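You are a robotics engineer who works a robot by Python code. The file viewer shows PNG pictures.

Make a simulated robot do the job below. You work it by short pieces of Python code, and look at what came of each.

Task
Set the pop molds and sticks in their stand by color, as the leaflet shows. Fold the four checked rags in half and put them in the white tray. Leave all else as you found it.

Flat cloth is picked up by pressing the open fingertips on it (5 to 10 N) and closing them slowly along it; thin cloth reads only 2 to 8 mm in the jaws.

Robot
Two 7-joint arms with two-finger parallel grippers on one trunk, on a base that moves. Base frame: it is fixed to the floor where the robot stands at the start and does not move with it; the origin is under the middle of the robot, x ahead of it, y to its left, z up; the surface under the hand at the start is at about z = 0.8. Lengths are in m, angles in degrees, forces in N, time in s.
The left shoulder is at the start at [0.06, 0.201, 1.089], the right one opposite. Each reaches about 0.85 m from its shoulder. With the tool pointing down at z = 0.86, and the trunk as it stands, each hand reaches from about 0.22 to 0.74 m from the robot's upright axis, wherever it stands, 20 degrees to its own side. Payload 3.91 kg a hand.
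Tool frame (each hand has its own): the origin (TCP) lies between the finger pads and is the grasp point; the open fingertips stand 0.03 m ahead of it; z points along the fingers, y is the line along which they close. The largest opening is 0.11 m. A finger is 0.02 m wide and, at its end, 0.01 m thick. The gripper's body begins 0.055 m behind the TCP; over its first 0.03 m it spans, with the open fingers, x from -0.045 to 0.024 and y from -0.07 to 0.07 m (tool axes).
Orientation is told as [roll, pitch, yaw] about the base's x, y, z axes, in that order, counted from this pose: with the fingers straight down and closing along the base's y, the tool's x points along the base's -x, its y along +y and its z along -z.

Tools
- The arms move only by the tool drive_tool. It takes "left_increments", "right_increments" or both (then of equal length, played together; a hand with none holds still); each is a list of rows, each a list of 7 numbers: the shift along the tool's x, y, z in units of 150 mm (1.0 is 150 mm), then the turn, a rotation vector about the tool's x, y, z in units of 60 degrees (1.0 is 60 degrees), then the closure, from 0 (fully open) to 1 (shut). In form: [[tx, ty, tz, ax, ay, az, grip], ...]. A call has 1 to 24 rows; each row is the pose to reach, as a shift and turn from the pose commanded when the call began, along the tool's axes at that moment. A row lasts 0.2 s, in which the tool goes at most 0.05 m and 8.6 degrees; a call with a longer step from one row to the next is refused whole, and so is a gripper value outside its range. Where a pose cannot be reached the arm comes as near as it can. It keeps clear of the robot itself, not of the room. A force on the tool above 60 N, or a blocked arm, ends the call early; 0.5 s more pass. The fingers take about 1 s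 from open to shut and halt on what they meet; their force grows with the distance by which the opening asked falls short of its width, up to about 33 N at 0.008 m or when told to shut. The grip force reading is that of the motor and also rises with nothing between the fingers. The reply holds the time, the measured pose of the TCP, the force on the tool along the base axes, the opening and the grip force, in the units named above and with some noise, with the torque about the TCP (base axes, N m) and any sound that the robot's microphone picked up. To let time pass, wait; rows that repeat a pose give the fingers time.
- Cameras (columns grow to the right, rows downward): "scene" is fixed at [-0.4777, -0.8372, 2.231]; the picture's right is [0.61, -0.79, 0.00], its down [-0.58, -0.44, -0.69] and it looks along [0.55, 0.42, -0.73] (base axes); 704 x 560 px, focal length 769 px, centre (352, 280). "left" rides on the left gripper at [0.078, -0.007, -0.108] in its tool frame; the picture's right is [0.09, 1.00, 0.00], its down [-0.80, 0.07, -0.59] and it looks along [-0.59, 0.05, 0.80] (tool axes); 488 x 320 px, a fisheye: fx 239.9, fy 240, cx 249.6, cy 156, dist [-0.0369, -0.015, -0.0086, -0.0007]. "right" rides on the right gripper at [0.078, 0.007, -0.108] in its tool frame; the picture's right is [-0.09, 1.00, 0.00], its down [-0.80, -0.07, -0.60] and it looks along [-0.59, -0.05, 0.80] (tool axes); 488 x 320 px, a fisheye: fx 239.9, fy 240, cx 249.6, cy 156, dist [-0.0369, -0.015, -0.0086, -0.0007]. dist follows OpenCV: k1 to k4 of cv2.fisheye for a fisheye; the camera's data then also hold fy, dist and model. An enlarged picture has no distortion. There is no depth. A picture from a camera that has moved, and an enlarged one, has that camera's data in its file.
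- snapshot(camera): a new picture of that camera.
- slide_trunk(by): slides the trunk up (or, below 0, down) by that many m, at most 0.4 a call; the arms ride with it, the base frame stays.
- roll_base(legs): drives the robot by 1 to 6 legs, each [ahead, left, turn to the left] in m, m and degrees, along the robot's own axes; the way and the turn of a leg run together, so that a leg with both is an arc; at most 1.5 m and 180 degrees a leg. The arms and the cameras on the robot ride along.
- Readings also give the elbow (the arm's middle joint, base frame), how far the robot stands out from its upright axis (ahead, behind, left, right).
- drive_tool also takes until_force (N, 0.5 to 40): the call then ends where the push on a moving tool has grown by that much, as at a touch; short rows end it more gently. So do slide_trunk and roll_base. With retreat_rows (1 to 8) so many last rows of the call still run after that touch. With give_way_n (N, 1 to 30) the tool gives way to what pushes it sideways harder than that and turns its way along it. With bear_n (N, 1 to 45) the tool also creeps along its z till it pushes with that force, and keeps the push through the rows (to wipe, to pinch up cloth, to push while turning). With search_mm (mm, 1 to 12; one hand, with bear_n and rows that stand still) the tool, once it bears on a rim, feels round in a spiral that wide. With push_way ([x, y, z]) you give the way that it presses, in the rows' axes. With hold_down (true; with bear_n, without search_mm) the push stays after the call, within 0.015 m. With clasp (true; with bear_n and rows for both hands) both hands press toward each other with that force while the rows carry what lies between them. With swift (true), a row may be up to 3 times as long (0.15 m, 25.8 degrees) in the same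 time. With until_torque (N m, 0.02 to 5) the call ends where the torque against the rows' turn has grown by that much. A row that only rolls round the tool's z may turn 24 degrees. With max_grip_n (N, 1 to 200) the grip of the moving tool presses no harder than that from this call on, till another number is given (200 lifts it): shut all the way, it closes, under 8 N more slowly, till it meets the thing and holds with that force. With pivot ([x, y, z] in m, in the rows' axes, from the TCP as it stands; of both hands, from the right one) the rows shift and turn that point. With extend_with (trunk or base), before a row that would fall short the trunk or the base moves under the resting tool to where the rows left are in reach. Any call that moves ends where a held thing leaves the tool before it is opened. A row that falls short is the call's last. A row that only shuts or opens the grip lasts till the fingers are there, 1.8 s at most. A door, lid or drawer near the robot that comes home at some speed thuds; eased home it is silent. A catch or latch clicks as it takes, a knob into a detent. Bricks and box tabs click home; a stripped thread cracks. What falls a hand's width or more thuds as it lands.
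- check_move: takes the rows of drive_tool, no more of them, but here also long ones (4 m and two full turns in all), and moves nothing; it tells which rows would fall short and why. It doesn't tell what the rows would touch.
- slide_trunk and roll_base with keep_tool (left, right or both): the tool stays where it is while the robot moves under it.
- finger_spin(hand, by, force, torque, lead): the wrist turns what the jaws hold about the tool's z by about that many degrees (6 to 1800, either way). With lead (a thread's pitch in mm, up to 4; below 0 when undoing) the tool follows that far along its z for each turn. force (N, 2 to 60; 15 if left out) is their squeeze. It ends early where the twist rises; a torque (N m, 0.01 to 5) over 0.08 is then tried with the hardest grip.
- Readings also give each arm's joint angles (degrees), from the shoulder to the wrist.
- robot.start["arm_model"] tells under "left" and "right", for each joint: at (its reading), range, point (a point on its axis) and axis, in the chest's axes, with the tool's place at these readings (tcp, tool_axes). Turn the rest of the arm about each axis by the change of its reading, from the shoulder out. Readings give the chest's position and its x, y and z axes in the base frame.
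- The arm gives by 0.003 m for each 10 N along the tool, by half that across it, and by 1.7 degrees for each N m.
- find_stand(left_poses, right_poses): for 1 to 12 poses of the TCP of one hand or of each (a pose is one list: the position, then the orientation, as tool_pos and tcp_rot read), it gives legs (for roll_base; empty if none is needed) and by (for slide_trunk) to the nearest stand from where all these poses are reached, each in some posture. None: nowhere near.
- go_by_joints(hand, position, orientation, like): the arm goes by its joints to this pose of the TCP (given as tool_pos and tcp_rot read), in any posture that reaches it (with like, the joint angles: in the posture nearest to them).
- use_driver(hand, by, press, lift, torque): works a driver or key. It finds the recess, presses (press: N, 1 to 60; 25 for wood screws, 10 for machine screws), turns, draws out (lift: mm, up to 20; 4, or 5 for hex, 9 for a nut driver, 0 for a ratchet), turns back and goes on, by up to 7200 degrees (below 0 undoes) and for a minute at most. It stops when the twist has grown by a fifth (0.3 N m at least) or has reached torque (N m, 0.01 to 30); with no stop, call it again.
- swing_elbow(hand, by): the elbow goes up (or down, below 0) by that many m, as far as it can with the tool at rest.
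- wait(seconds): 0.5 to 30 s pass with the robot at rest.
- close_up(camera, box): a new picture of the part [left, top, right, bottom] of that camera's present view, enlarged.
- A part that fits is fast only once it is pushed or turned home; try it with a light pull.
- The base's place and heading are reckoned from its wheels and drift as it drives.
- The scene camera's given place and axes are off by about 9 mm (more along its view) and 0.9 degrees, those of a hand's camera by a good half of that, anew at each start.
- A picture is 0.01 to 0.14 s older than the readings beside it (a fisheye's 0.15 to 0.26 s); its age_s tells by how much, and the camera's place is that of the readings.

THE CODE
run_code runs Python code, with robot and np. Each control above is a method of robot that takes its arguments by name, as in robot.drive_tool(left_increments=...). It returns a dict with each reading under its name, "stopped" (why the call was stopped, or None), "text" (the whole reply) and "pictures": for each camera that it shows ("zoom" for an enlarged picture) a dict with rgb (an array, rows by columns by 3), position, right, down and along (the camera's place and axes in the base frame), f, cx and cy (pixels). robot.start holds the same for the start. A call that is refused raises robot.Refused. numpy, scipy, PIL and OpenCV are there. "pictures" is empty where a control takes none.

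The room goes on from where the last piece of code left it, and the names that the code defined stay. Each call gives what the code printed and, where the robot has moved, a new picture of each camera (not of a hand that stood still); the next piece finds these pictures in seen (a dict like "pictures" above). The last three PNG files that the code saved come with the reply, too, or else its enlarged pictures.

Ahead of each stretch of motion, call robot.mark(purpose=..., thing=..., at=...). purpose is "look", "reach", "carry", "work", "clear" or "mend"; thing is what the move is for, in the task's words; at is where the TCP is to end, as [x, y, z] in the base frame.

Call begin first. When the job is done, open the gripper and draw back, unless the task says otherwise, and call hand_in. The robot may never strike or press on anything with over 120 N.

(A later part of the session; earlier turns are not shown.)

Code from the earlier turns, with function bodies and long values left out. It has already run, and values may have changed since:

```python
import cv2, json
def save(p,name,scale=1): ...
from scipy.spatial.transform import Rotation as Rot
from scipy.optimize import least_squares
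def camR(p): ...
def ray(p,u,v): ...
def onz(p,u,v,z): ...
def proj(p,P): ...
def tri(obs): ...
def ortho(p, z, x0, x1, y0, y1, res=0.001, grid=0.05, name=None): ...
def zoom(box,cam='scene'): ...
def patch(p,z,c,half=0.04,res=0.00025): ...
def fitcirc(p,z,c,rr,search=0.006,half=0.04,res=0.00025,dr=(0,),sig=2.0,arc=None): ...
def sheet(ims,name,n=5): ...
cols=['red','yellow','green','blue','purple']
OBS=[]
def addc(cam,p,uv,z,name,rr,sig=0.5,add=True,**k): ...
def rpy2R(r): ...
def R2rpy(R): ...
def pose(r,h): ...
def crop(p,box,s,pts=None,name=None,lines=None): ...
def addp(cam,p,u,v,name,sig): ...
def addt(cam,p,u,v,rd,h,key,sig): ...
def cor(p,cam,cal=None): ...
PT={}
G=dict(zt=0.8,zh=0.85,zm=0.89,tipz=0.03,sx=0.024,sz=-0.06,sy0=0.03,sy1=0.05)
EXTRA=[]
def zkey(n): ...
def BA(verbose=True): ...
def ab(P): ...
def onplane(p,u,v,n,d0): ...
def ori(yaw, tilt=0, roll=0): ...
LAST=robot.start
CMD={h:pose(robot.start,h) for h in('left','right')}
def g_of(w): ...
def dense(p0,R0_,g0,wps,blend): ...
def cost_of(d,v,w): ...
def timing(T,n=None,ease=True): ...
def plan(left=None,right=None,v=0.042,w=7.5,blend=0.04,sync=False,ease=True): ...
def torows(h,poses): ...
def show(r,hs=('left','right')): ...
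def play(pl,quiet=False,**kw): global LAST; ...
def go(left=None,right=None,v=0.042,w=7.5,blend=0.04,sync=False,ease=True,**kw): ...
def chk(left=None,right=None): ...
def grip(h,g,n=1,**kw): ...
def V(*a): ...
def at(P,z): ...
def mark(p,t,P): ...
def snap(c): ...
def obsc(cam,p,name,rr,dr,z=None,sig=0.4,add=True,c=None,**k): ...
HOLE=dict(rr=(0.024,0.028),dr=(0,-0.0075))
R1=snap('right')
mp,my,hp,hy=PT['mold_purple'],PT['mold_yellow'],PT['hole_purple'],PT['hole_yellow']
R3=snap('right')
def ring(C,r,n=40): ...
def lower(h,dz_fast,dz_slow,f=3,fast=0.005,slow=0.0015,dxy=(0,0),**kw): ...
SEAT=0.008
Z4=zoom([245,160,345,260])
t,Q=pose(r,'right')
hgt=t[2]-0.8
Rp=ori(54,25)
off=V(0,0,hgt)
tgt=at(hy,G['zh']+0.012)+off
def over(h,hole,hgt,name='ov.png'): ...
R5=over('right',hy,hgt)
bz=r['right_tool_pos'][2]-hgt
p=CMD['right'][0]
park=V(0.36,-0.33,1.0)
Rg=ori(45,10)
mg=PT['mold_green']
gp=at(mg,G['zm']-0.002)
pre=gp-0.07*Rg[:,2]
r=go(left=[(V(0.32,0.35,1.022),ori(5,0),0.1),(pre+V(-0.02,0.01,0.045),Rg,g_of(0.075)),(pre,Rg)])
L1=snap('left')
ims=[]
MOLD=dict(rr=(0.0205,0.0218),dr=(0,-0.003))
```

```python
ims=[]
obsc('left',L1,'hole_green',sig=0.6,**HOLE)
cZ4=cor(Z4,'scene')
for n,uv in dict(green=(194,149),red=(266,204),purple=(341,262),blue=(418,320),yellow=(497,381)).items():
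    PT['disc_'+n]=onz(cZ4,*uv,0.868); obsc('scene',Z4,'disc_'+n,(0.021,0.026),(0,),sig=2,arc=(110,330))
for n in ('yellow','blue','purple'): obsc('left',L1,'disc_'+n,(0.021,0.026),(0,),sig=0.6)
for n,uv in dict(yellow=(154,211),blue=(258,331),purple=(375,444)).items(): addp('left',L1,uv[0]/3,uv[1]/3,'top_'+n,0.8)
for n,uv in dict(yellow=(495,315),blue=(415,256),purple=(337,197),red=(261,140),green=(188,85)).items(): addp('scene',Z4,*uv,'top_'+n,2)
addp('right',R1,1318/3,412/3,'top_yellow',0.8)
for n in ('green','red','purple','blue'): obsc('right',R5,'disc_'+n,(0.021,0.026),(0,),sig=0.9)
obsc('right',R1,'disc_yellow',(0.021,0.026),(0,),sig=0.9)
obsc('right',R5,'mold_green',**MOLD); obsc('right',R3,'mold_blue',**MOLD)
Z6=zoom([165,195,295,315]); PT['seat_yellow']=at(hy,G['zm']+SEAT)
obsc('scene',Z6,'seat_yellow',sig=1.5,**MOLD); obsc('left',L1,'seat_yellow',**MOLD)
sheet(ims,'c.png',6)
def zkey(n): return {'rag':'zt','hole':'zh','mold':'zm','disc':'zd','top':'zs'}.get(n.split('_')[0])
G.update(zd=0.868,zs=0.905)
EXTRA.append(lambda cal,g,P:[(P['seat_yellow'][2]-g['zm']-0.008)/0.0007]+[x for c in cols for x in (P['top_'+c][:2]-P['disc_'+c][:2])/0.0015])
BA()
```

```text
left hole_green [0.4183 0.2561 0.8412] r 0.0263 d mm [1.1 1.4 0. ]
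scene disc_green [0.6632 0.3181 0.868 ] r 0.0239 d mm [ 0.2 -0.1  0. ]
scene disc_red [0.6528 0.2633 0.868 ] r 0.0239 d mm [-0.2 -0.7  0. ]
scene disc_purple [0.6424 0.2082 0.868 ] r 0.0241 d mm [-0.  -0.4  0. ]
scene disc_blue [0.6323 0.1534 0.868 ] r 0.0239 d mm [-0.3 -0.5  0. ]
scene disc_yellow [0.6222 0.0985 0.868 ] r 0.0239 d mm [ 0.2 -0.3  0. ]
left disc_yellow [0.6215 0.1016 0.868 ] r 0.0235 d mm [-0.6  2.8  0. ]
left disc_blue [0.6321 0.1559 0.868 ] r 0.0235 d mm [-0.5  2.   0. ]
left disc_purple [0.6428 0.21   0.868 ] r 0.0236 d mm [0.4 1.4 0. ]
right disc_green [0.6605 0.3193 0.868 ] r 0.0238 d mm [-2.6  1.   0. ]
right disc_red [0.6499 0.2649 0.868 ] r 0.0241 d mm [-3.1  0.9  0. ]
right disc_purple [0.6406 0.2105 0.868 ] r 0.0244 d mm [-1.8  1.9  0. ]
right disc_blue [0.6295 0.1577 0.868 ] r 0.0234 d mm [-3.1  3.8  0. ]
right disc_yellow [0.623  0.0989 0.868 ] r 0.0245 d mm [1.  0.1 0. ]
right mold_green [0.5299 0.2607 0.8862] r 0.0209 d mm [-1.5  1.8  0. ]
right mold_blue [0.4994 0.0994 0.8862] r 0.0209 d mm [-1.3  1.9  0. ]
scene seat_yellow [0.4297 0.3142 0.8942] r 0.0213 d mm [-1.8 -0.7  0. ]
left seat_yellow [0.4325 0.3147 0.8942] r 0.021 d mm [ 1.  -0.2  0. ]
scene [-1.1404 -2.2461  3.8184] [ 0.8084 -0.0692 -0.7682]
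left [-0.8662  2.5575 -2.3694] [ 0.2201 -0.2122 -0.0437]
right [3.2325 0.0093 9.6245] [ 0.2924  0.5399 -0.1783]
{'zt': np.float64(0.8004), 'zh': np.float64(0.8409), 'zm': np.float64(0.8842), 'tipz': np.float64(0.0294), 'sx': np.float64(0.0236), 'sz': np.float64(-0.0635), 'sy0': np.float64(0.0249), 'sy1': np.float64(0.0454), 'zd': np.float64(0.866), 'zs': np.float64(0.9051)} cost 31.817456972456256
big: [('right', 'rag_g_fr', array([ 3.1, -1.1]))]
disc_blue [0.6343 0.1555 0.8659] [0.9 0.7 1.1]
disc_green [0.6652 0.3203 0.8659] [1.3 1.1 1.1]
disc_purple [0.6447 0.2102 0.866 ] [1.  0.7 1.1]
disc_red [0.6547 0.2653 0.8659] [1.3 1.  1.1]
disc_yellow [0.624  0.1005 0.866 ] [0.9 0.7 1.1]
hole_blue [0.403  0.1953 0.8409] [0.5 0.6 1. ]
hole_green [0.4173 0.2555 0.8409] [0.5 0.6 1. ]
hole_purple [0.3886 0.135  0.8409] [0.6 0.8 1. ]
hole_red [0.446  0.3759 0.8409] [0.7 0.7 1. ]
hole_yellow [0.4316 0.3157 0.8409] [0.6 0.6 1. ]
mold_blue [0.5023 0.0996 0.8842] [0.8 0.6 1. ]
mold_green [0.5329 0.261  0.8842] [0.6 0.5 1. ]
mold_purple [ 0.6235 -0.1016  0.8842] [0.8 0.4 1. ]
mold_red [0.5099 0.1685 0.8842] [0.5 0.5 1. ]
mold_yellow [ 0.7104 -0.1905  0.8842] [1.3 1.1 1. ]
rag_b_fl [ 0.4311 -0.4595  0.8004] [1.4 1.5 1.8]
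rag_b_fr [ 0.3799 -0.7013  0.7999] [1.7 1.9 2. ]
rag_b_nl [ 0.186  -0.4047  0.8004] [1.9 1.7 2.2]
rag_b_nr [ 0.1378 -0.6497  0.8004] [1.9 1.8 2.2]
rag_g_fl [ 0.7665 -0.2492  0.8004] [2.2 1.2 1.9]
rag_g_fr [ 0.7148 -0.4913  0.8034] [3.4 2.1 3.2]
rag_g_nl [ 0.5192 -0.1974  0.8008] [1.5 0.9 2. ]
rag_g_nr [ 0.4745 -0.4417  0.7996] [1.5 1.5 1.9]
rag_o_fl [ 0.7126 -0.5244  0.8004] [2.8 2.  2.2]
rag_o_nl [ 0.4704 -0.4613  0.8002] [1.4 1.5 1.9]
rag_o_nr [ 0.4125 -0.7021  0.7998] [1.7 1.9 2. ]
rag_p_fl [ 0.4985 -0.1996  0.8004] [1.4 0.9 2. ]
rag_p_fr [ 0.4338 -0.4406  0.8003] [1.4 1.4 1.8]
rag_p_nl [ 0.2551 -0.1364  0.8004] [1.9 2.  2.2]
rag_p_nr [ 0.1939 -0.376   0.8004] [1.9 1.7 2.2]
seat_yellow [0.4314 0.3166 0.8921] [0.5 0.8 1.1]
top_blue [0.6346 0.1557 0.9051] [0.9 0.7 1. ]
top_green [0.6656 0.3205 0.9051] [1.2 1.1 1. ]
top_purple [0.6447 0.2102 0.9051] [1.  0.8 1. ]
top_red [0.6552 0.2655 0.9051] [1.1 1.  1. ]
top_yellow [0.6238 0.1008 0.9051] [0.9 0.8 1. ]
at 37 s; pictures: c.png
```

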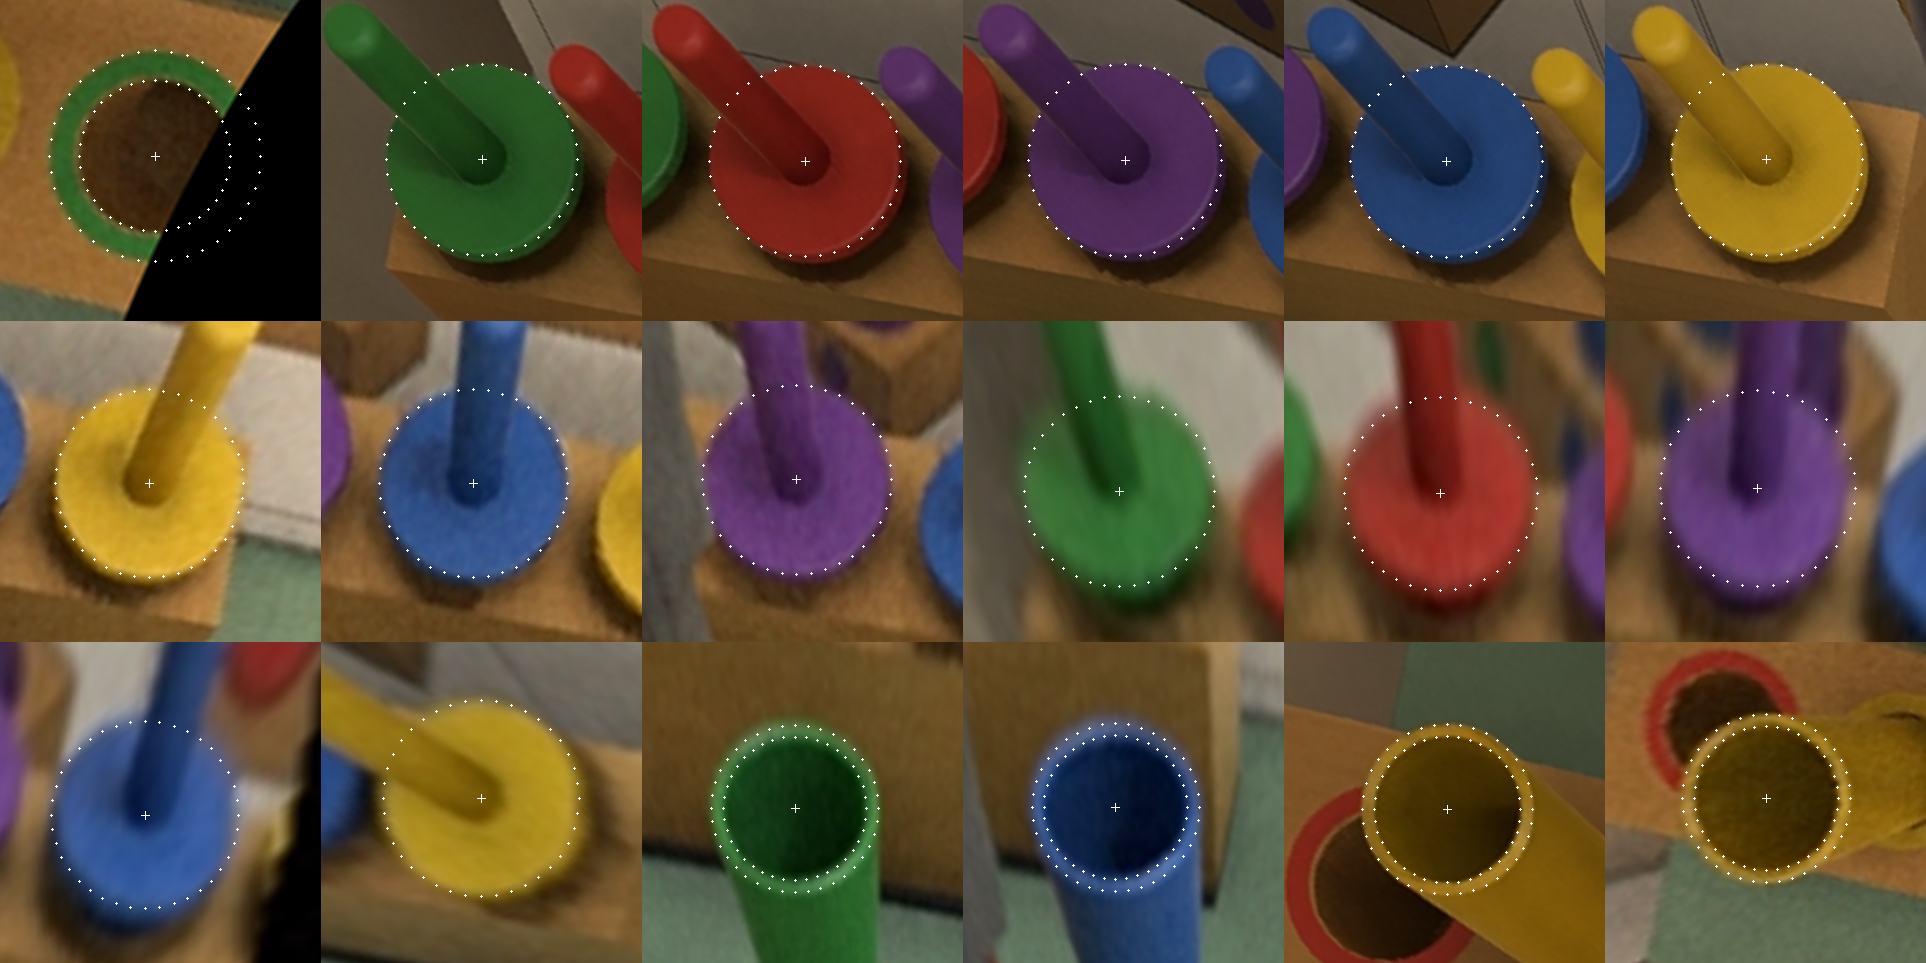

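```python
def grab_mold(c,Rg,h='left'):
    gp=at(PT['mold_'+c],G['zm']-0.002)
    r=go(**{h:[(gp,Rg,g_of(0.06))]},v=0.025,quiet=True)
    r=grip(h,1.0,max_grip_n=12)
    assert 0.038<r[h+'_gripper_width']<0.044 and not r['bad']
    return gp,r[h+'_tool_pos'][2]-0.8
gp,hgt=grab_mold('green',Rg)
hole=PT['hole_green']; tgt=at(hole,G['zh']+0.012+hgt)
mark('carry','green pop mold',at(hole,0.808+hgt))
r=go(left=[(at(gp,0.965),None,None,0.04),(at(tgt,0.965),None,None,0.025),(tgt,Rg)],v=0.035)
L2=over('left',hole,hgt); ims=[]; obsc('left',L2,'hole_green',add=False,**HOLE)
```

```text
t 40.8 stopped None
  left [0.5316 0.2612 0.883 ] [0.1, -9.9, 45.2] F [-1.0, -0.1, 2.2] w 0.0414 gf 9.7 elb [0.297, 0.295, 1.311] q [2.9, 44.6, -2.1, 93.3, -40.9, 39.9, 71.2]
  | left joints allow a turn about the tool's z of: [260.0, -170.0]
t 42.8 stopped None
  left [0.4157 0.2552 0.936 ] [0.0, -9.8, 45.2] F [0.0, -0.2, -0.1] w 0.0414 gf 10.1 elb [0.203, 0.305, 1.378] q [-0.5, 25.0, -2.8, 118.3, -45.3, 37.1, 78.9]
  | left joints allow a turn about the tool's z of: [270.0, -190.0]
left hole_green [0.4167 0.2545 0.8409] r 0.0261 d mm [-0.6 -0.9  0. ]
at 43 s; pictures: scene, left, ov.png
```

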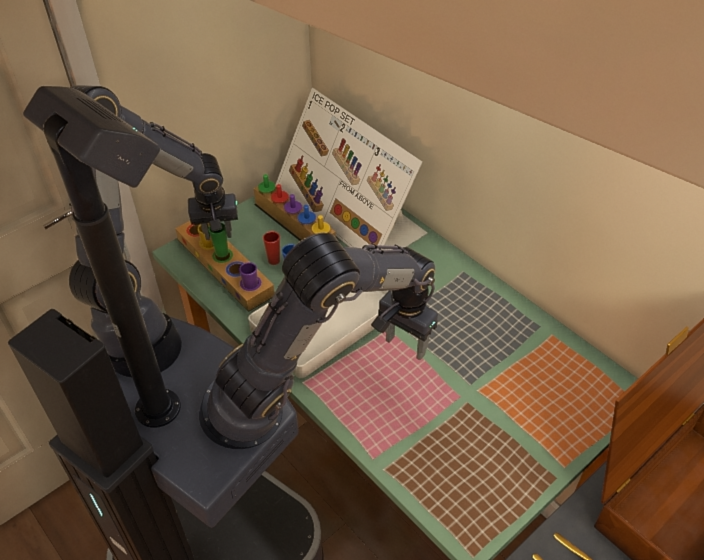

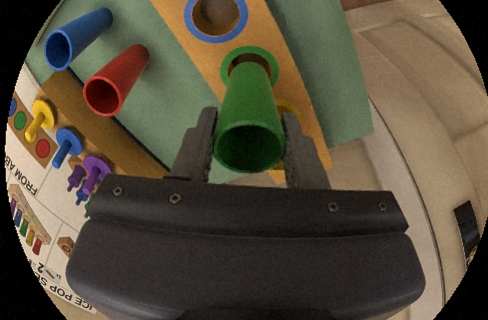

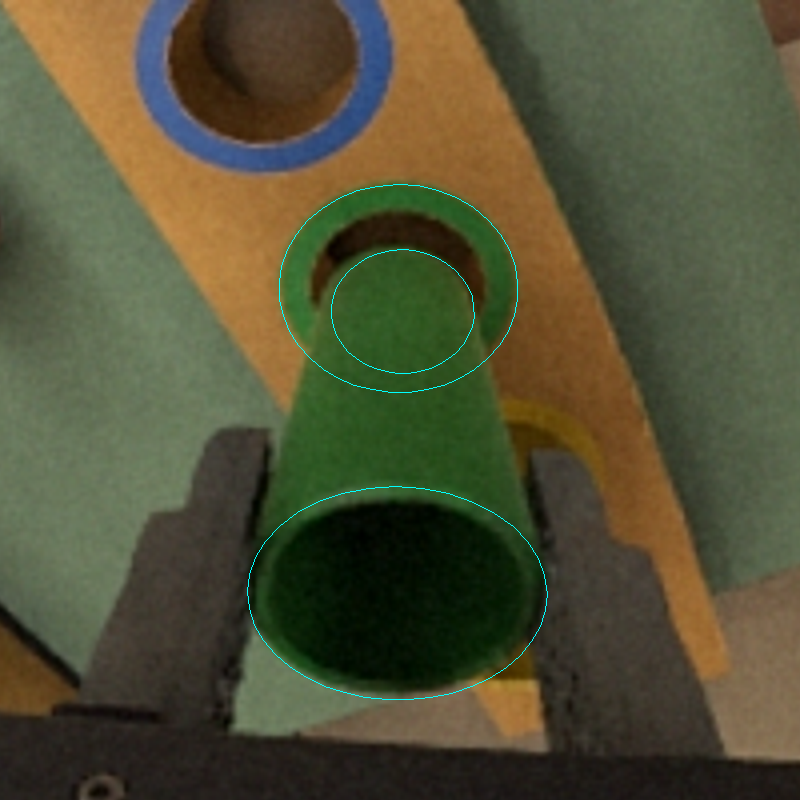

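```python
def seat(h,hgt,**k):
    z=LAST[h+'_tool_pos'][2]-hgt
    r=lower(h,z-0.814,0.011,**k); bz=r[h+'_tool_pos'][2]-hgt; print('bottom z',bz)
    assert bz<0.8115
seat('left',hgt)
def next_mold(prev,c):
    p=CMD['left'][0]
    mark('clear',prev+' pop mold',at(p,0.95))
    grip('left',g_of(0.062),quiet=True)
    gp=at(PT['mold_'+c],G['zm']-0.002); pre=gp-0.055*Rg[:,2]
    mark('reach',c+' pop mold',gp)
    r=go(left=[(at(p,0.965),None,None,0.025),(pre+V(-0.005,0,0.03),Rg,g_of(0.07),0.025),(pre,Rg)],v=0.035)
    P=snap('left'); obsc('left',P,'mold_'+c,add=False,**MOLD); return P
L3=next_mold('green','red')
```

```text
t 46.3 stopped stopped in row 15 (left hand): the force on the tool changed by as much as was asked; the commanded pose now lies on the row's line, as far along as the tool got
  left [0.4159 0.2559 0.8913] [-0.1, -9.8, 45.2] F [0.0, -0.5, -0.1] w 0.0414 gf 9.7 elb [0.239, 0.295, 1.36] q [-1.4, 32.0, -7.3, 119.0, -51.1, 29.1, 84.8]
  | left joints allow a turn about the tool's z of: [270.0, -190.0] | stopped in row 15 (left hand): the force on the tool changed by as much as was asked; the commanded pose now lies on the row's line, as far along as the tool got
bottom z 0.8083
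t 49.1 stopped None
  left [0.5027 0.1609 0.9353] [0.1, -10.2, 44.7] F [-0.1, -0.4, 0.2] w 0.0703 gf 0.1 elb [0.274, 0.251, 1.346] q [-10.9, 40.1, -0.3, 98.9, -40.4, 46.2, 84.0]
  | left joints allow a turn about the tool's z of: [270.0, -160.0]
left mold_red [0.5092 0.1684 0.8842] r 0.021 d mm [-0.8 -0.1  0. ]
at 49 s; pictures: scene, left
```

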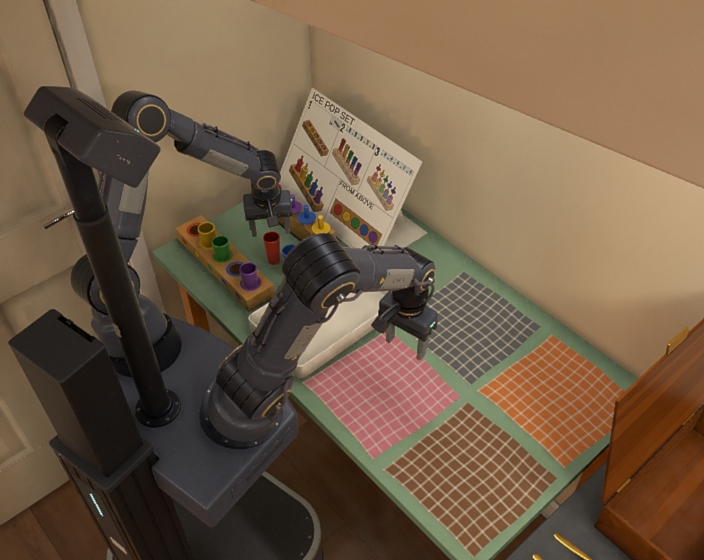

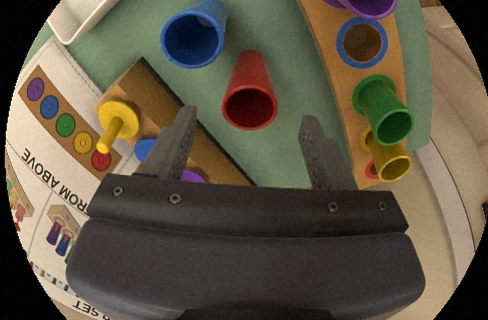

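```python
gp,hgt=grab_mold('red',Rg)
hole=PT['hole_red']; tgt=at(hole,G['zh']+0.012+hgt)
mark('carry','red pop mold',at(hole,0.808+hgt))
r=go(left=[(at(gp,0.995),None,None,0.06),(at(tgt,1.0),None,None,0.03),(tgt,Rg)],v=0.038)
L4=over('left',hole,hgt); ims=[]; obsc('left',L4,'hole_red',add=False,**HOLE)
```

```text
t 52.4 stopped None
  left [0.5103 0.1676 0.882 ] [0.3, -10.3, 44.7] F [0.3, 0.4, 2.0] w 0.0422 gf 9.6 elb [0.304, 0.245, 1.318] q [-8.8, 47.0, -2.0, 97.9, -44.3, 40.0, 86.7]
  | left joints allow a turn about the tool's z of: [270.0, -160.0]
t 55.2 stopped None
  left [0.4475 0.3763 0.9379] [-0.1, -10.5, 45.2] F [0.1, 1.3, 9.3] w 0.0414 gf 11.3 elb [0.2, 0.3439, 1.362] q [16.2, 25.6, -3.2, 105.9, -37.2, 37.5, 52.6]
  | left joints allow a turn about the tool's z of: [240.0, -200.0]
left hole_red [0.446  0.376  0.8409] r 0.0258 d mm [-0.  0.  0.]
at 55 s; pictures: scene, left, ov.png
```

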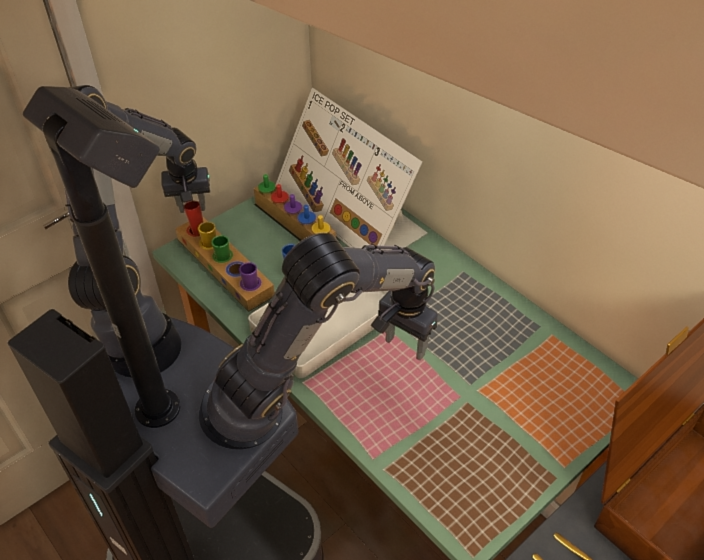

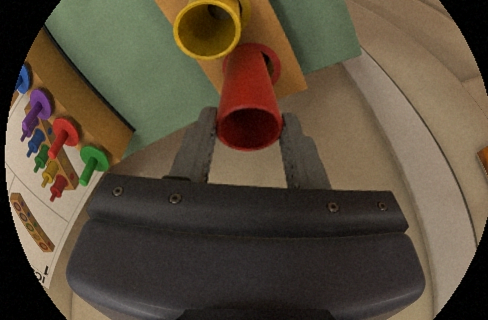

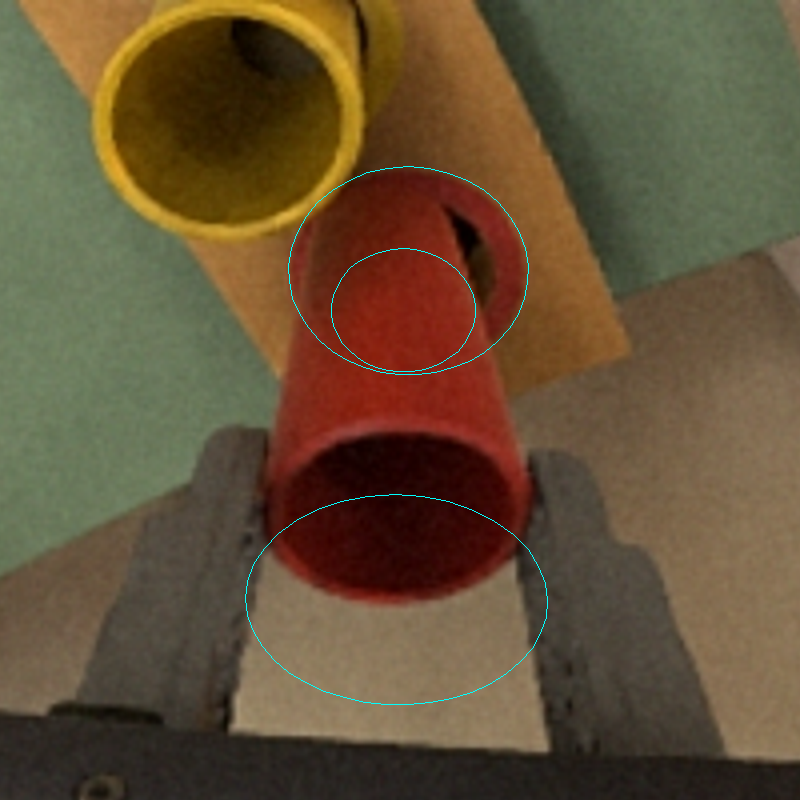

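```python
print(r['text'])
Z7=zoom([165,175,255,265]); save(Z7,'z7.png')
L4=snap('left'); crop(L4,(170,0,330,170),6,name='l4.png')
Z8=zoom([165,195,295,315]); ims=[]
for c in ('yellow','green','purple'):
    PT['seat_'+c]=at(PT['hole_'+c],0.8921); obsc('scene',Z8,'seat_'+c,add=False,**MOLD)
obsc('scene',Z8,'hole_blue',add=False,**HOLE); sheet(ims,'c.png')
```

```text
clock: 55.2
left_tool_pos: [0.4475, 0.3763, 0.9379]
left_tcp_rot: [-0.1, -10.5, 45.2]
left_force: [0.1, 1.3, 9.3]
left_torque: [-0.01, -0.16, 0.02]
left_gripper_width: 0.0414
left_gripper_force: 11.3
left_joint angles: [16.2, 25.6, -3.2, 105.9, -37.2, 37.5, 52.6]
left_elbow: [0.2, 0.3439, 1.362]
right_tool_pos: [0.3619, -0.3321, 0.9979]
right_tcp_rot: [0.2, -0.1, 0.3]
right_force: [0.4, -0.3, 0.1]
right_torque: [0.04, 0.06, 0.0]
right_gripper_width: 0.065
right_gripper_force: 0.0
right_joint angles: [6.1, 10.0, -10.6, 115.6, -22.3, 50.9, -3.2]
right_elbow: [0.118, -0.321, 1.4]
left joints allow a turn about the tool's z of: [240.0, -200.0]
trunk travel left (down, up): [-0.533, 0.057]
robot x, y, heading: [-0.0005, 0.0002, -0.0]
stands out: [0.5, 0.29, 0.42, 0.39]
chest position: [0.0013, -0.0, 1.0892]
chest axes: [[1.0, 0.0002, -0.0012], [-0.0002, 1.0, 0.0], [0.0012, 0.0, 1.0]]
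scene seat_yellow [0.4333 0.3165 0.8921] r 0.0214 d mm [1.7 0.8 0. ]
scene seat_green [0.417  0.2546 0.8921] r 0.0213 d mm [-0.3 -0.9  0. ]
scene seat_purple [0.3881 0.1358 0.8921] r 0.0213 d mm [-0.5  0.7  0. ]
scene hole_blue [0.4029 0.1953 0.8409] r 0.0264 d mm [-0.1  0.1  0. ]
at 55 s; pictures: z7.png, l4.png, c.png
```

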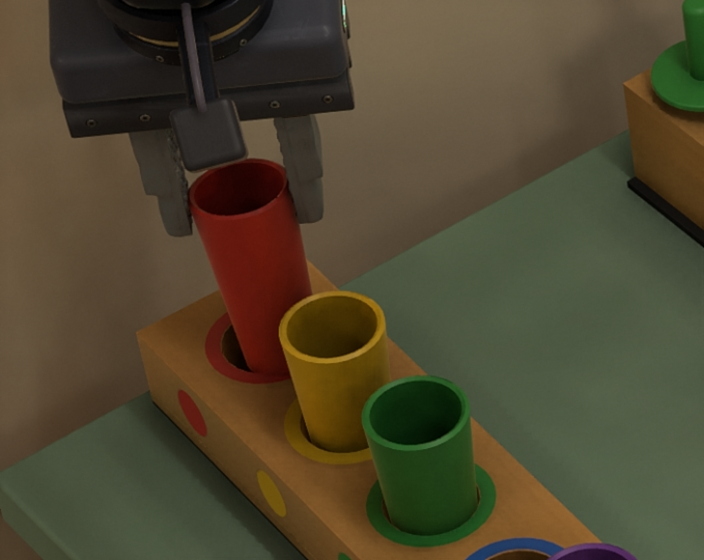

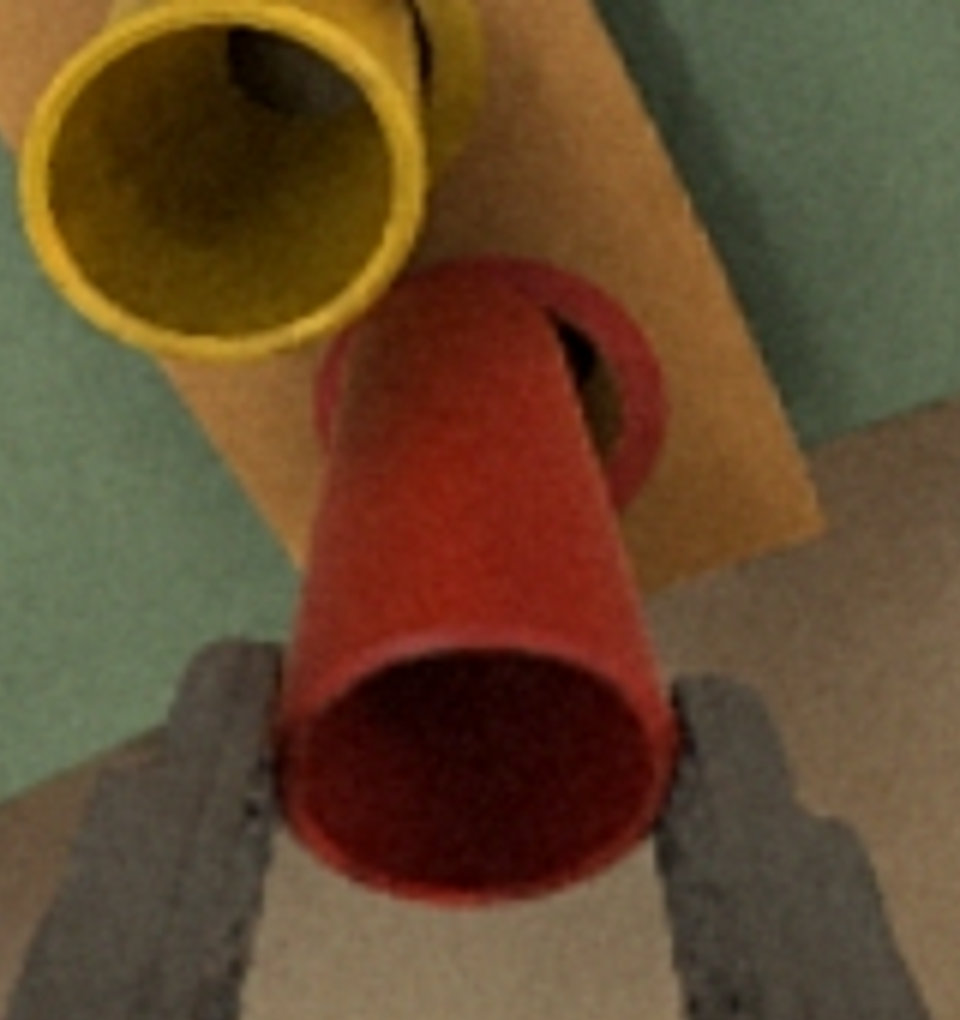

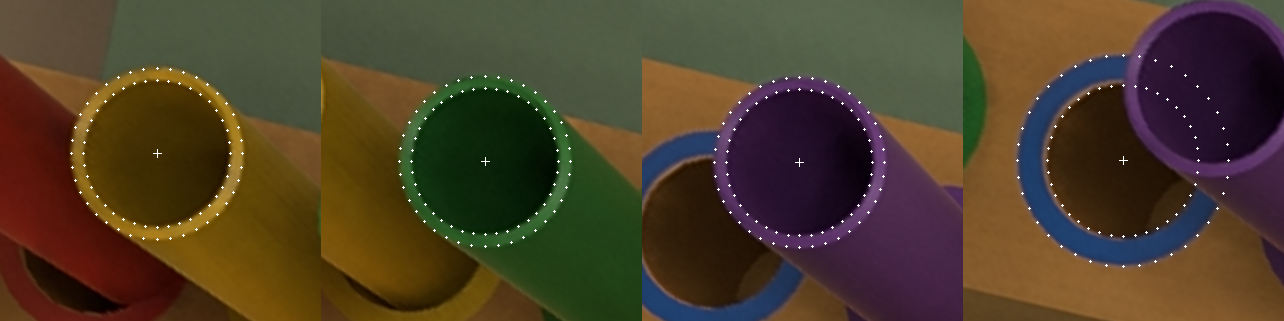

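```python
qL=cor(L4,'left'); qS=cor(Z7,'scene')
def axR(a,b): return Rot.from_rotvec([a,b,0]).as_matrix()
def circ3(C,Rm,r,n=120): a=np.linspace(0,2*np.pi,n); return C+r*(np.stack([np.cos(a),np.sin(a),0*a],-1)@Rm.T)
HM=0.084
def sil(q,C,Rm):
    pts=np.vstack([proj(q,circ3(C,Rm,0.0212)),proj(q,circ3(C-HM*Rm[:,2],Rm,0.0152))]).astype(np.float32); return cv2.convexHull(pts)
l2=lambda u,v:(170+u/6,v/6)
rimL=[l2(478,902),l2(380,885),l2(580,877),l2(285,775),l2(675,745),l2(480,632),l2(370,662),l2(590,652)]
sideL=[l2(345,380),l2(312,560),l2(555,325),l2(620,520),l2(500,278),l2(440,266)]
rimS=[(190,196),(240,159),(289,178),(242,217),(205,171),(270,207)]
sideS=[(210,258),(232,320),(247,362),(300,235),(311,288),(272,377)]
def fr(x):
    C=x[:3];Rm=axR(*x[3:]);r=[]
    for q,rim,side,s in((qL,rimL,sideL,0.6),(qS,rimS,sideS,2)):
        e=proj(q,circ3(C,Rm,0.0212)).astype(np.float32).reshape(-1,1,2); hl=sil(q,C,Rm)
        r+=[cv2.pointPolygonTest(e,(float(u),float(v)),True)/s for u,v in rim]+[cv2.pointPolygonTest(hl,(float(u),float(v)),True)/s for u,v in side]
    return np.array(r)
s=least_squares(fr,[0.448,0.378,0.925,0,0],diff_step=None,x_scale=[.001,.001,.001,.01,.01],jac=lambda x:np.stack([(fr(x+d)-fr(x-d))/(2*np.abs(d).sum()) for d in np.diag([2e-4]*3+[3e-3]*2)],1))
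C=s.x[:3];Rm=axR(*s.x[3:]);B=C-HM*Rm[:,2]; print(C,np.degrees(s.x[3:]),B,s.fun.round(1),'hole',hole)
t,Q=pose(LAST,'left'); print('rim in tool',Q.T@(C-t))
a=crop(L4,(170,0,330,170),4,lines=[proj(qL,circ3(C,Rm,.0212)),proj(qL,circ3(B,Rm,.0152))]); b=crop(Z7,(100,100,450,440),2,lines=[proj(qS,circ3(C,Rm,.0212)),proj(qS,circ3(B,Rm,.0152))]); sheet([a,b],'c.png')
```

```text
[0.4483 0.378  0.9211] [-8.412   2.4124] [0.4448 0.3657 0.8381] [ 0.8  1.5  2.   2.   2.2 -1.1 -0.  -0.3  0.2 -0.4 -0.3 -1.5  0.9 -0.4  0.8 -2.9 -0.2  2.4 -2.9  1.7  1.2  0.2 -0.4 -0.1 -0.7  1.2] hole [0.446  0.3759 0.8409]
rim in tool [0.0013 0.0006 0.0169]
at 55 s; pictures: c.png
```

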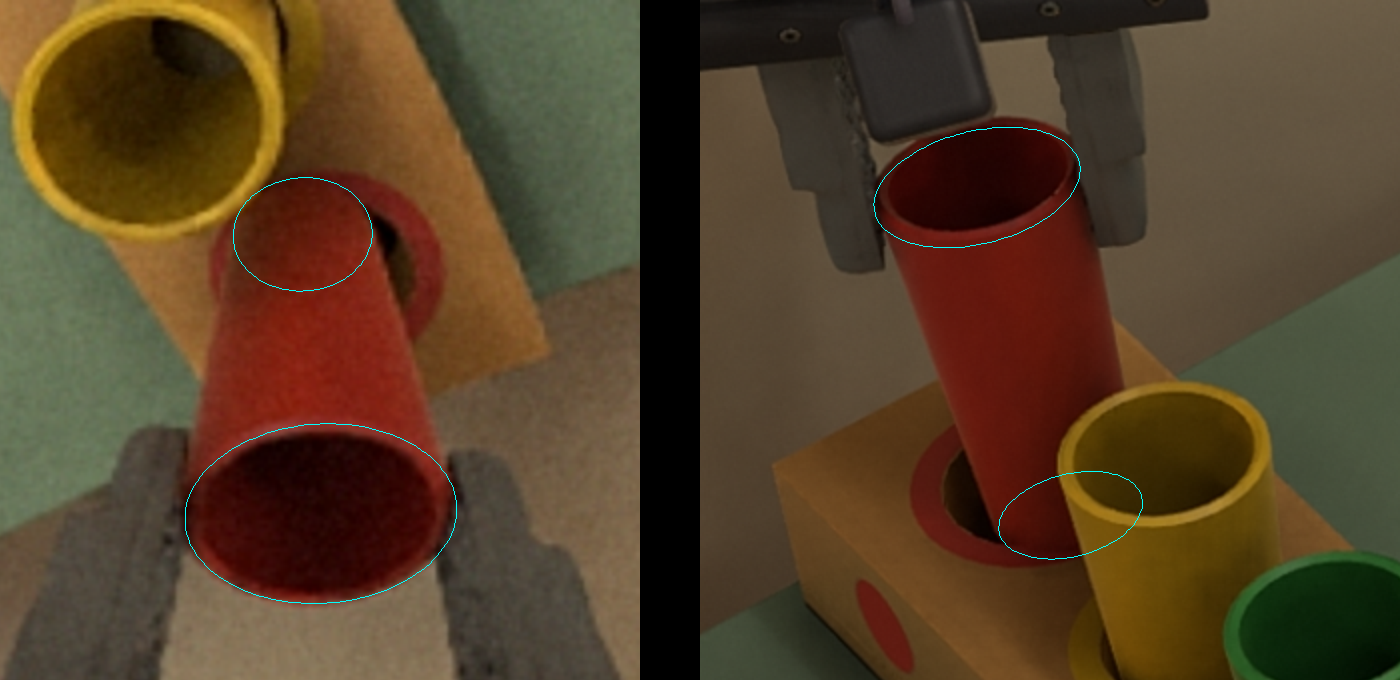

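```python
t,Q=pose(LAST,'left'); B2=B+V(0,0,0.002)
Rfix=Rm.T; newQ=Rfix@Q; newt=at(hole,G['zh']+0.008)+Rfix@(t-B2)
mark('mend','red pop mold',newt-V(0,0,0.041))
r=go(left=[(t+V(0,0,0.008),None,None,0.004),(newt,newQ)],v=0.008,w=3.5)
Bt=Q.T@(B2-t); Rt=Q.T@Rm
L5=snap('left'); Z7=zoom([165,175,255,265]); qL=cor(L5,'left'); qS=cor(Z7,'scene'); t,Q=pose(LAST,'left'); B_=t+Q@Bt; Rm_=Q@Rt; C_=B_+HM*Rm_[:,2]; print(B_,C_)
a=crop(L5,(170,0,330,170),4,lines=[proj(qL,circ3(C_,Rm_,.0212)),proj(qL,circ3(B_,Rm_,.0152))]); b=crop(Z7,(100,100,450,440),2,lines=[proj(qS,circ3(C_,Rm_,.0212)),proj(qS,circ3(B_,Rm_,.0152))]); sheet([a,b],'c.png')
```

```text
t 56.8 stopped None
  left [0.4455 0.3718 0.9477] [4.6, -18.2, 43.8] F [-0.2, -0.3, 0.0] w 0.0414 gf 10.3 elb [0.199, 0.321, 1.373] q [6.1, 24.4, -10.1, 110.5, -51.2, 35.9, 68.1]
  | left joints allow a turn about the tool's z of: [250.0, -200.0]
[0.4467 0.376  0.8494] [0.4469 0.3757 0.9334]
at 57 s; pictures: scene, left, c.png
```

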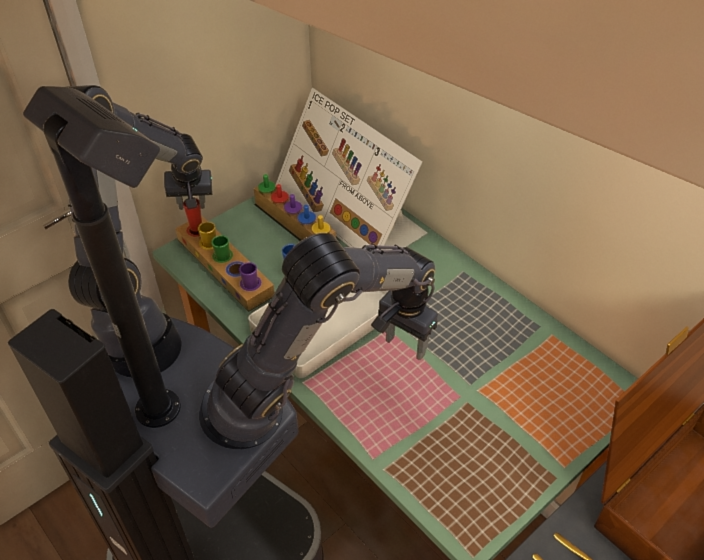

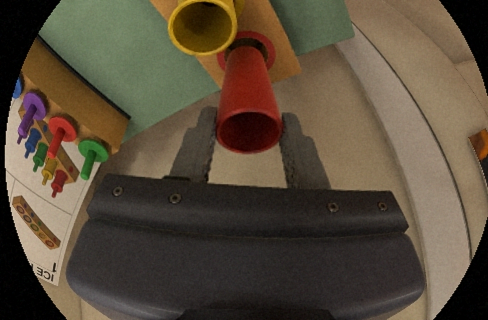

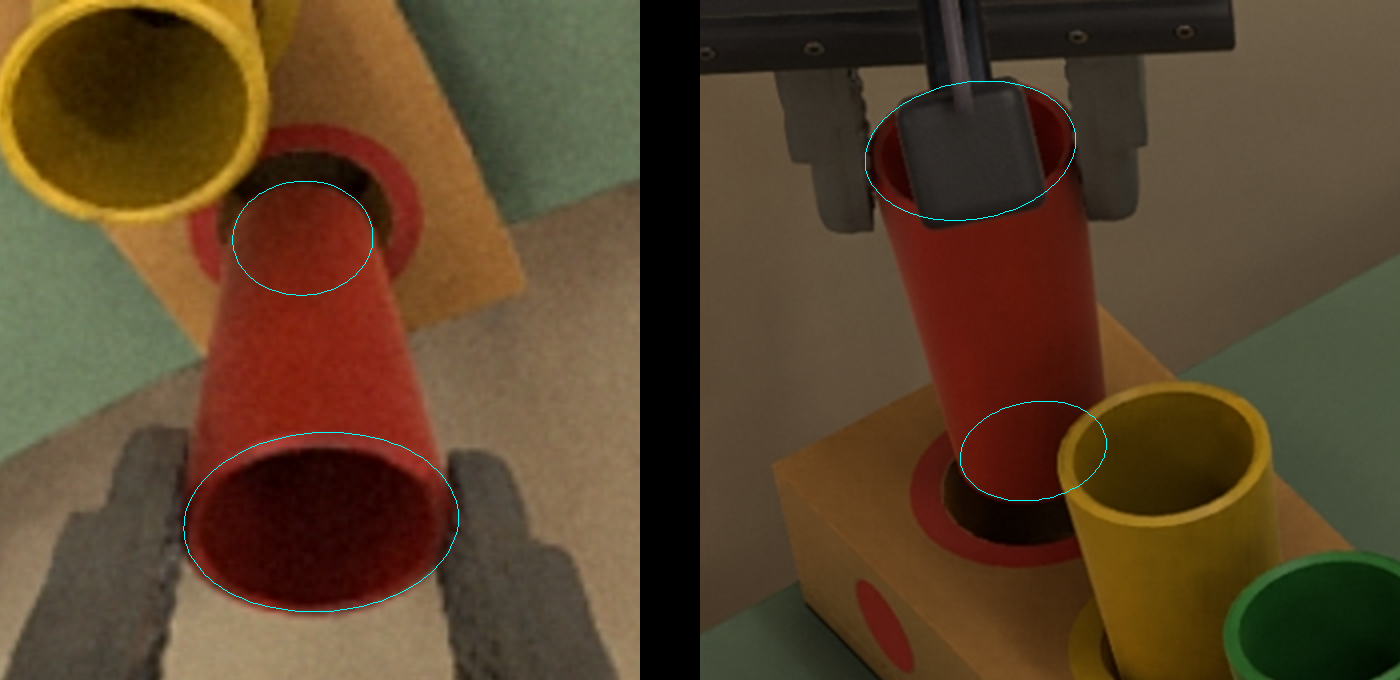

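```python
hgt=t[2]-B_[2]
mark('carry','red pop mold',CMD['left'][0]-V(0,0,0.041))
seat('left',hgt,dxy=(-0.0005,0))
L6=next_mold('red','blue')
Z8=zoom([165,195,295,315]); ims=[]
for c in ('red','yellow','green','purple'):
    PT['seat_'+c]=at(PT['hole_'+c],0.8921); obsc('scene',Z8,'seat_'+c,add=False,**MOLD)
sheet(ims,'c.png')
```

```text
t 60.1 stopped stopped in row 14 (left hand): the force on the tool changed by as much as was asked; the commanded pose now lies on the row's line, as far along as the tool got
  left [0.4441 0.3718 0.9063] [4.7, -18.2, 43.8] F [-0.3, -0.1, 0.1] w 0.0414 gf 10.4 elb [0.23, 0.317, 1.358] q [5.5, 30.3, -13.8, 111.6, -56.2, 29.1, 74.4]
  | left joints allow a turn about the tool's z of: [260.0, -200.0] | stopped in row 14 (left hand): the force on the tool changed by as much as was asked; the commanded pose now lies on the row's line, as far along as the tool got
bottom z 0.8079527218927997
t 63.9 stopped None
  left [0.4961 0.0925 0.9364] [-0.2, -10.2, 45.2] F [-0.2, -0.4, 0.3] w 0.0692 gf 0.1 elb [0.282, 0.213, 1.343] q [-18.9, 44.0, 0.5, 96.7, -39.4, 48.5, 92.2]
  | left joints allow a turn about the tool's z of: [280.0, -150.0]
left mold_blue [0.5015 0.0991 0.8842] r 0.0209 d mm [-0.8 -0.5  0. ]
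scene seat_red [0.4463 0.3768 0.8921] r 0.0212 d mm [0.3 0.8 0. ]
scene seat_yellow [0.4333 0.3166 0.8921] r 0.0214 d mm [1.7 0.9 0. ]
scene seat_green [0.4171 0.2547 0.8921] r 0.0213 d mm [-0.2 -0.8  0. ]
scene seat_purple [0.3881 0.1358 0.8921] r 0.0213 d mm [-0.5  0.7  0. ]
at 64 s; pictures: scene, left, c.png
```

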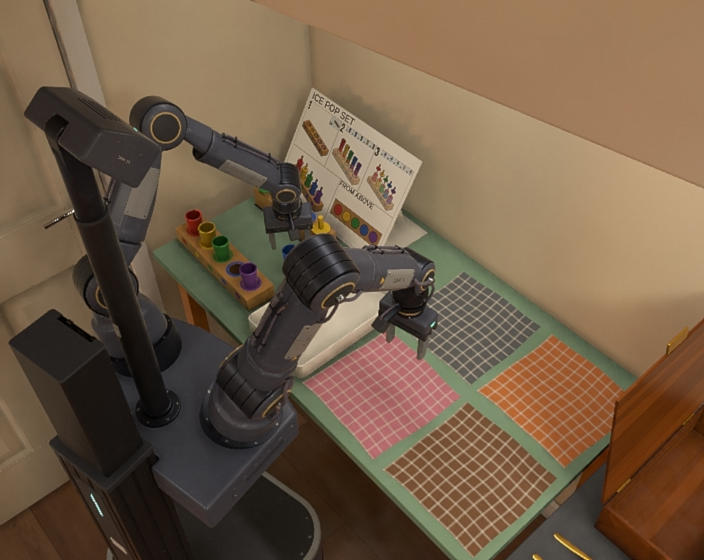

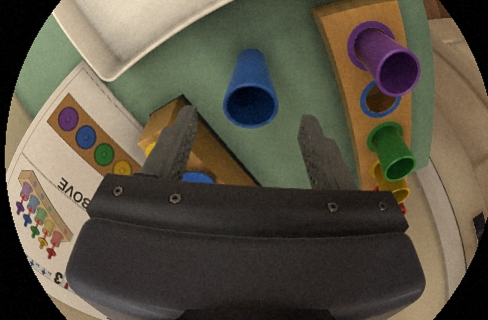

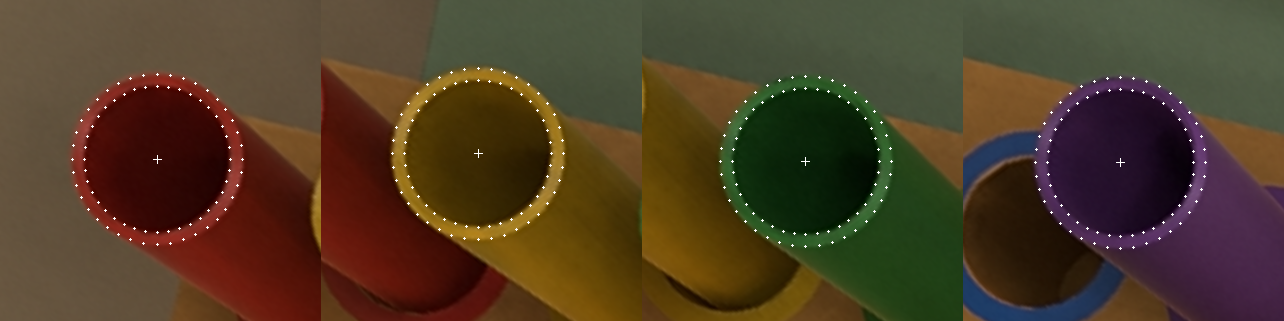

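```python
gp=at(PT['mold_blue']-V(.0005,.0003,0),G['zm']-0.002)
r=go(left=[(gp,Rg,g_of(0.056))],v=0.025,quiet=True)
r=grip('left',1.0,n=3,max_grip_n=15); hgt=r['left_tool_pos'][2]-0.8
assert 0.037<r['left_gripper_width']<0.0425
hole=PT['hole_blue']; tgt=at(hole,G['zh']+0.02+hgt)
mark('carry','blue pop mold',at(hole,0.808+hgt))
r=go(left=[(at(gp,0.98),None,None,0.04),(V(0.47,0.178,0.985),None,None,0.04),(at(tgt,0.98),None,None,0.025),(tgt,Rg)],v=0.035)
L7=over('left',hole,hgt)
```

```text
t 66.7 stopped None
  left [0.5025 0.0981 0.8828] [-0.2, -9.9, 45.2] F [-1.0, -0.5, 2.4] w 0.0418 gf 12.5 elb [0.309, 0.201, 1.317] q [-17.5, 50.6, -2.2, 96.2, -41.6, 41.5, 93.7]
  | left joints allow a turn about the tool's z of: [280.0, -150.0]
t 68.9 stopped None
  left [0.4031 0.195  0.9437] [-0.1, -9.9, 45.2] F [-0.2, -0.2, 0.1] w 0.0418 gf 12.9 elb [0.205, 0.278, 1.385] q [-11.4, 26.0, -3.2, 120.6, -44.8, 38.9, 89.3]
  | left joints allow a turn about the tool's z of: [280.0, -180.0]
at 69 s; pictures: scene, left, ov.png
```

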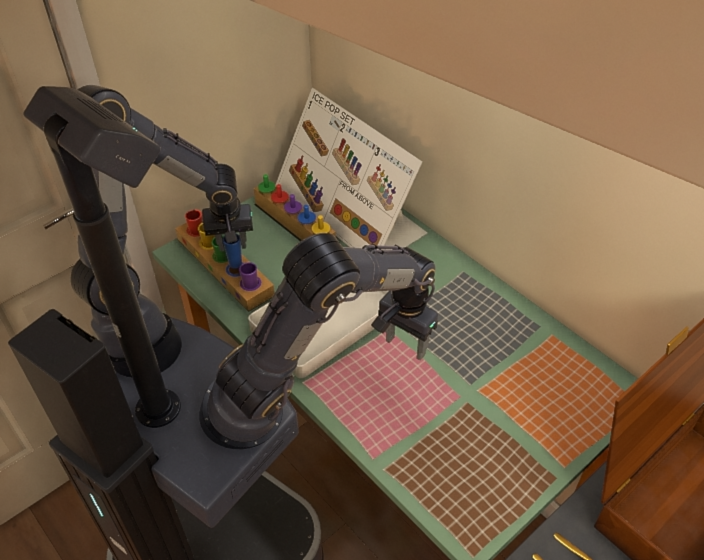

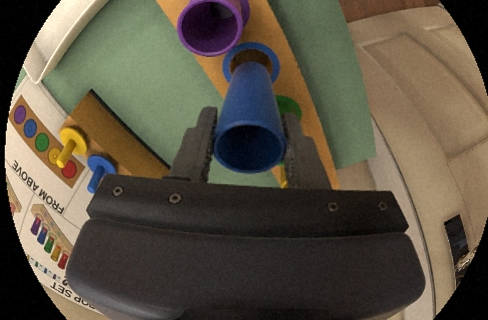

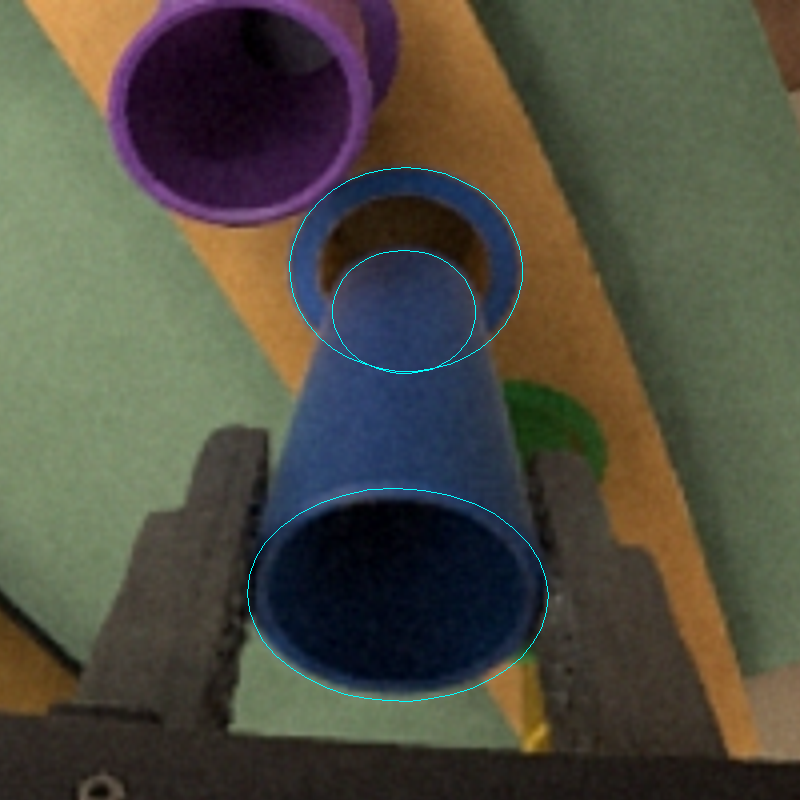

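```python
seat('left',hgt,dxy=(0,0.0003))
p=CMD['left'][0]
mark('clear','blue pop mold',at(p,0.95))
grip('left',g_of(0.062),quiet=True)
Rk=ori(40,10)
def stick_gp(c): return at(PT['disc_'+c],0.886)-0.015*Rk[:,2]
gp=stick_gp('red'); pre=gp-0.05*Rk[:,2]
mark('reach','red stick',gp)
r=go(left=[(at(p,0.975),None,None,0.03),(pre+V(-0.01,0,0.03),Rk,g_of(0.04),0.025),(pre,Rk)],v=0.038)
L8=snap('left'); ims=[]
DISC=dict(rr=(0.022,0.025),dr=(0,))
for c in('red','purple','blue'): obsc('left',L8,'disc_'+c,add=False,**DISC)
Z8=zoom([165,195,295,315]); PT['seat_blue']=at(PT['hole_blue'],0.8921)
SE={c:obsc('scene',Z8,'seat_'+c,add=False,**MOLD) for c in cols}
sheet(ims,'c.png',4); save(Z8,'z8.png')
```

```text
t 72.8 stopped stopped in row 17 (left hand): the force on the tool changed by as much as was asked; the commanded pose now lies on the row's line, as far along as the tool got
  left [0.4035 0.1949 0.8911] [-0.2, -9.9, 45.2] F [-0.1, -0.2, -0.1] w 0.0418 gf 13.3 elb [0.248, 0.257, 1.365] q [-12.6, 34.7, -8.6, 121.6, -51.9, 29.1, 96.7]
  | left joints allow a turn about the tool's z of: [280.0, -180.0] | stopped in row 17 (left hand): the force on the tool changed by as much as was asked; the commanded pose now lies on the row's line, as far along as the tool got
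bottom z 0.8083
t 76.2 stopped None
  left [0.6463 0.2582 0.9496] [-0.1, -10.1, 40.2] F [-0.3, -0.2, 0.5] w 0.041 gf 0.0 elb [0.332, 0.28, 1.274] q [2.2, 53.6, 2.3, 60.8, -32.6, 60.7, 52.9]
  | left joints allow a turn about the tool's z of: [230.0, -150.0]
left disc_red [0.6547 0.2656 0.8659] r 0.0239 d mm [-0.1  0.3  0. ]
left disc_purple [0.6445 0.2108 0.866 ] r 0.0235 d mm [-0.2  0.5  0. ]
left disc_blue [0.6347 0.1567 0.8659] r 0.023 d mm [0.4 1.1 0. ]
scene seat_red [0.4463 0.3768 0.8921] r 0.0212 d mm [0.3 0.8 0. ]
scene seat_yellow [0.4333 0.3166 0.8921] r 0.0214 d mm [1.7 0.9 0. ]
scene seat_green [0.4171 0.2546 0.8921] r 0.0213 d mm [-0.2 -0.9  0. ]
scene seat_blue [0.4035 0.1953 0.8921] r 0.0213 d mm [0.5 0.1 0. ]
scene seat_purple [0.3881 0.1358 0.8921] r 0.0213 d mm [-0.5  0.7  0. ]
at 76 s; pictures: scene, left, c.png, z8.png
```

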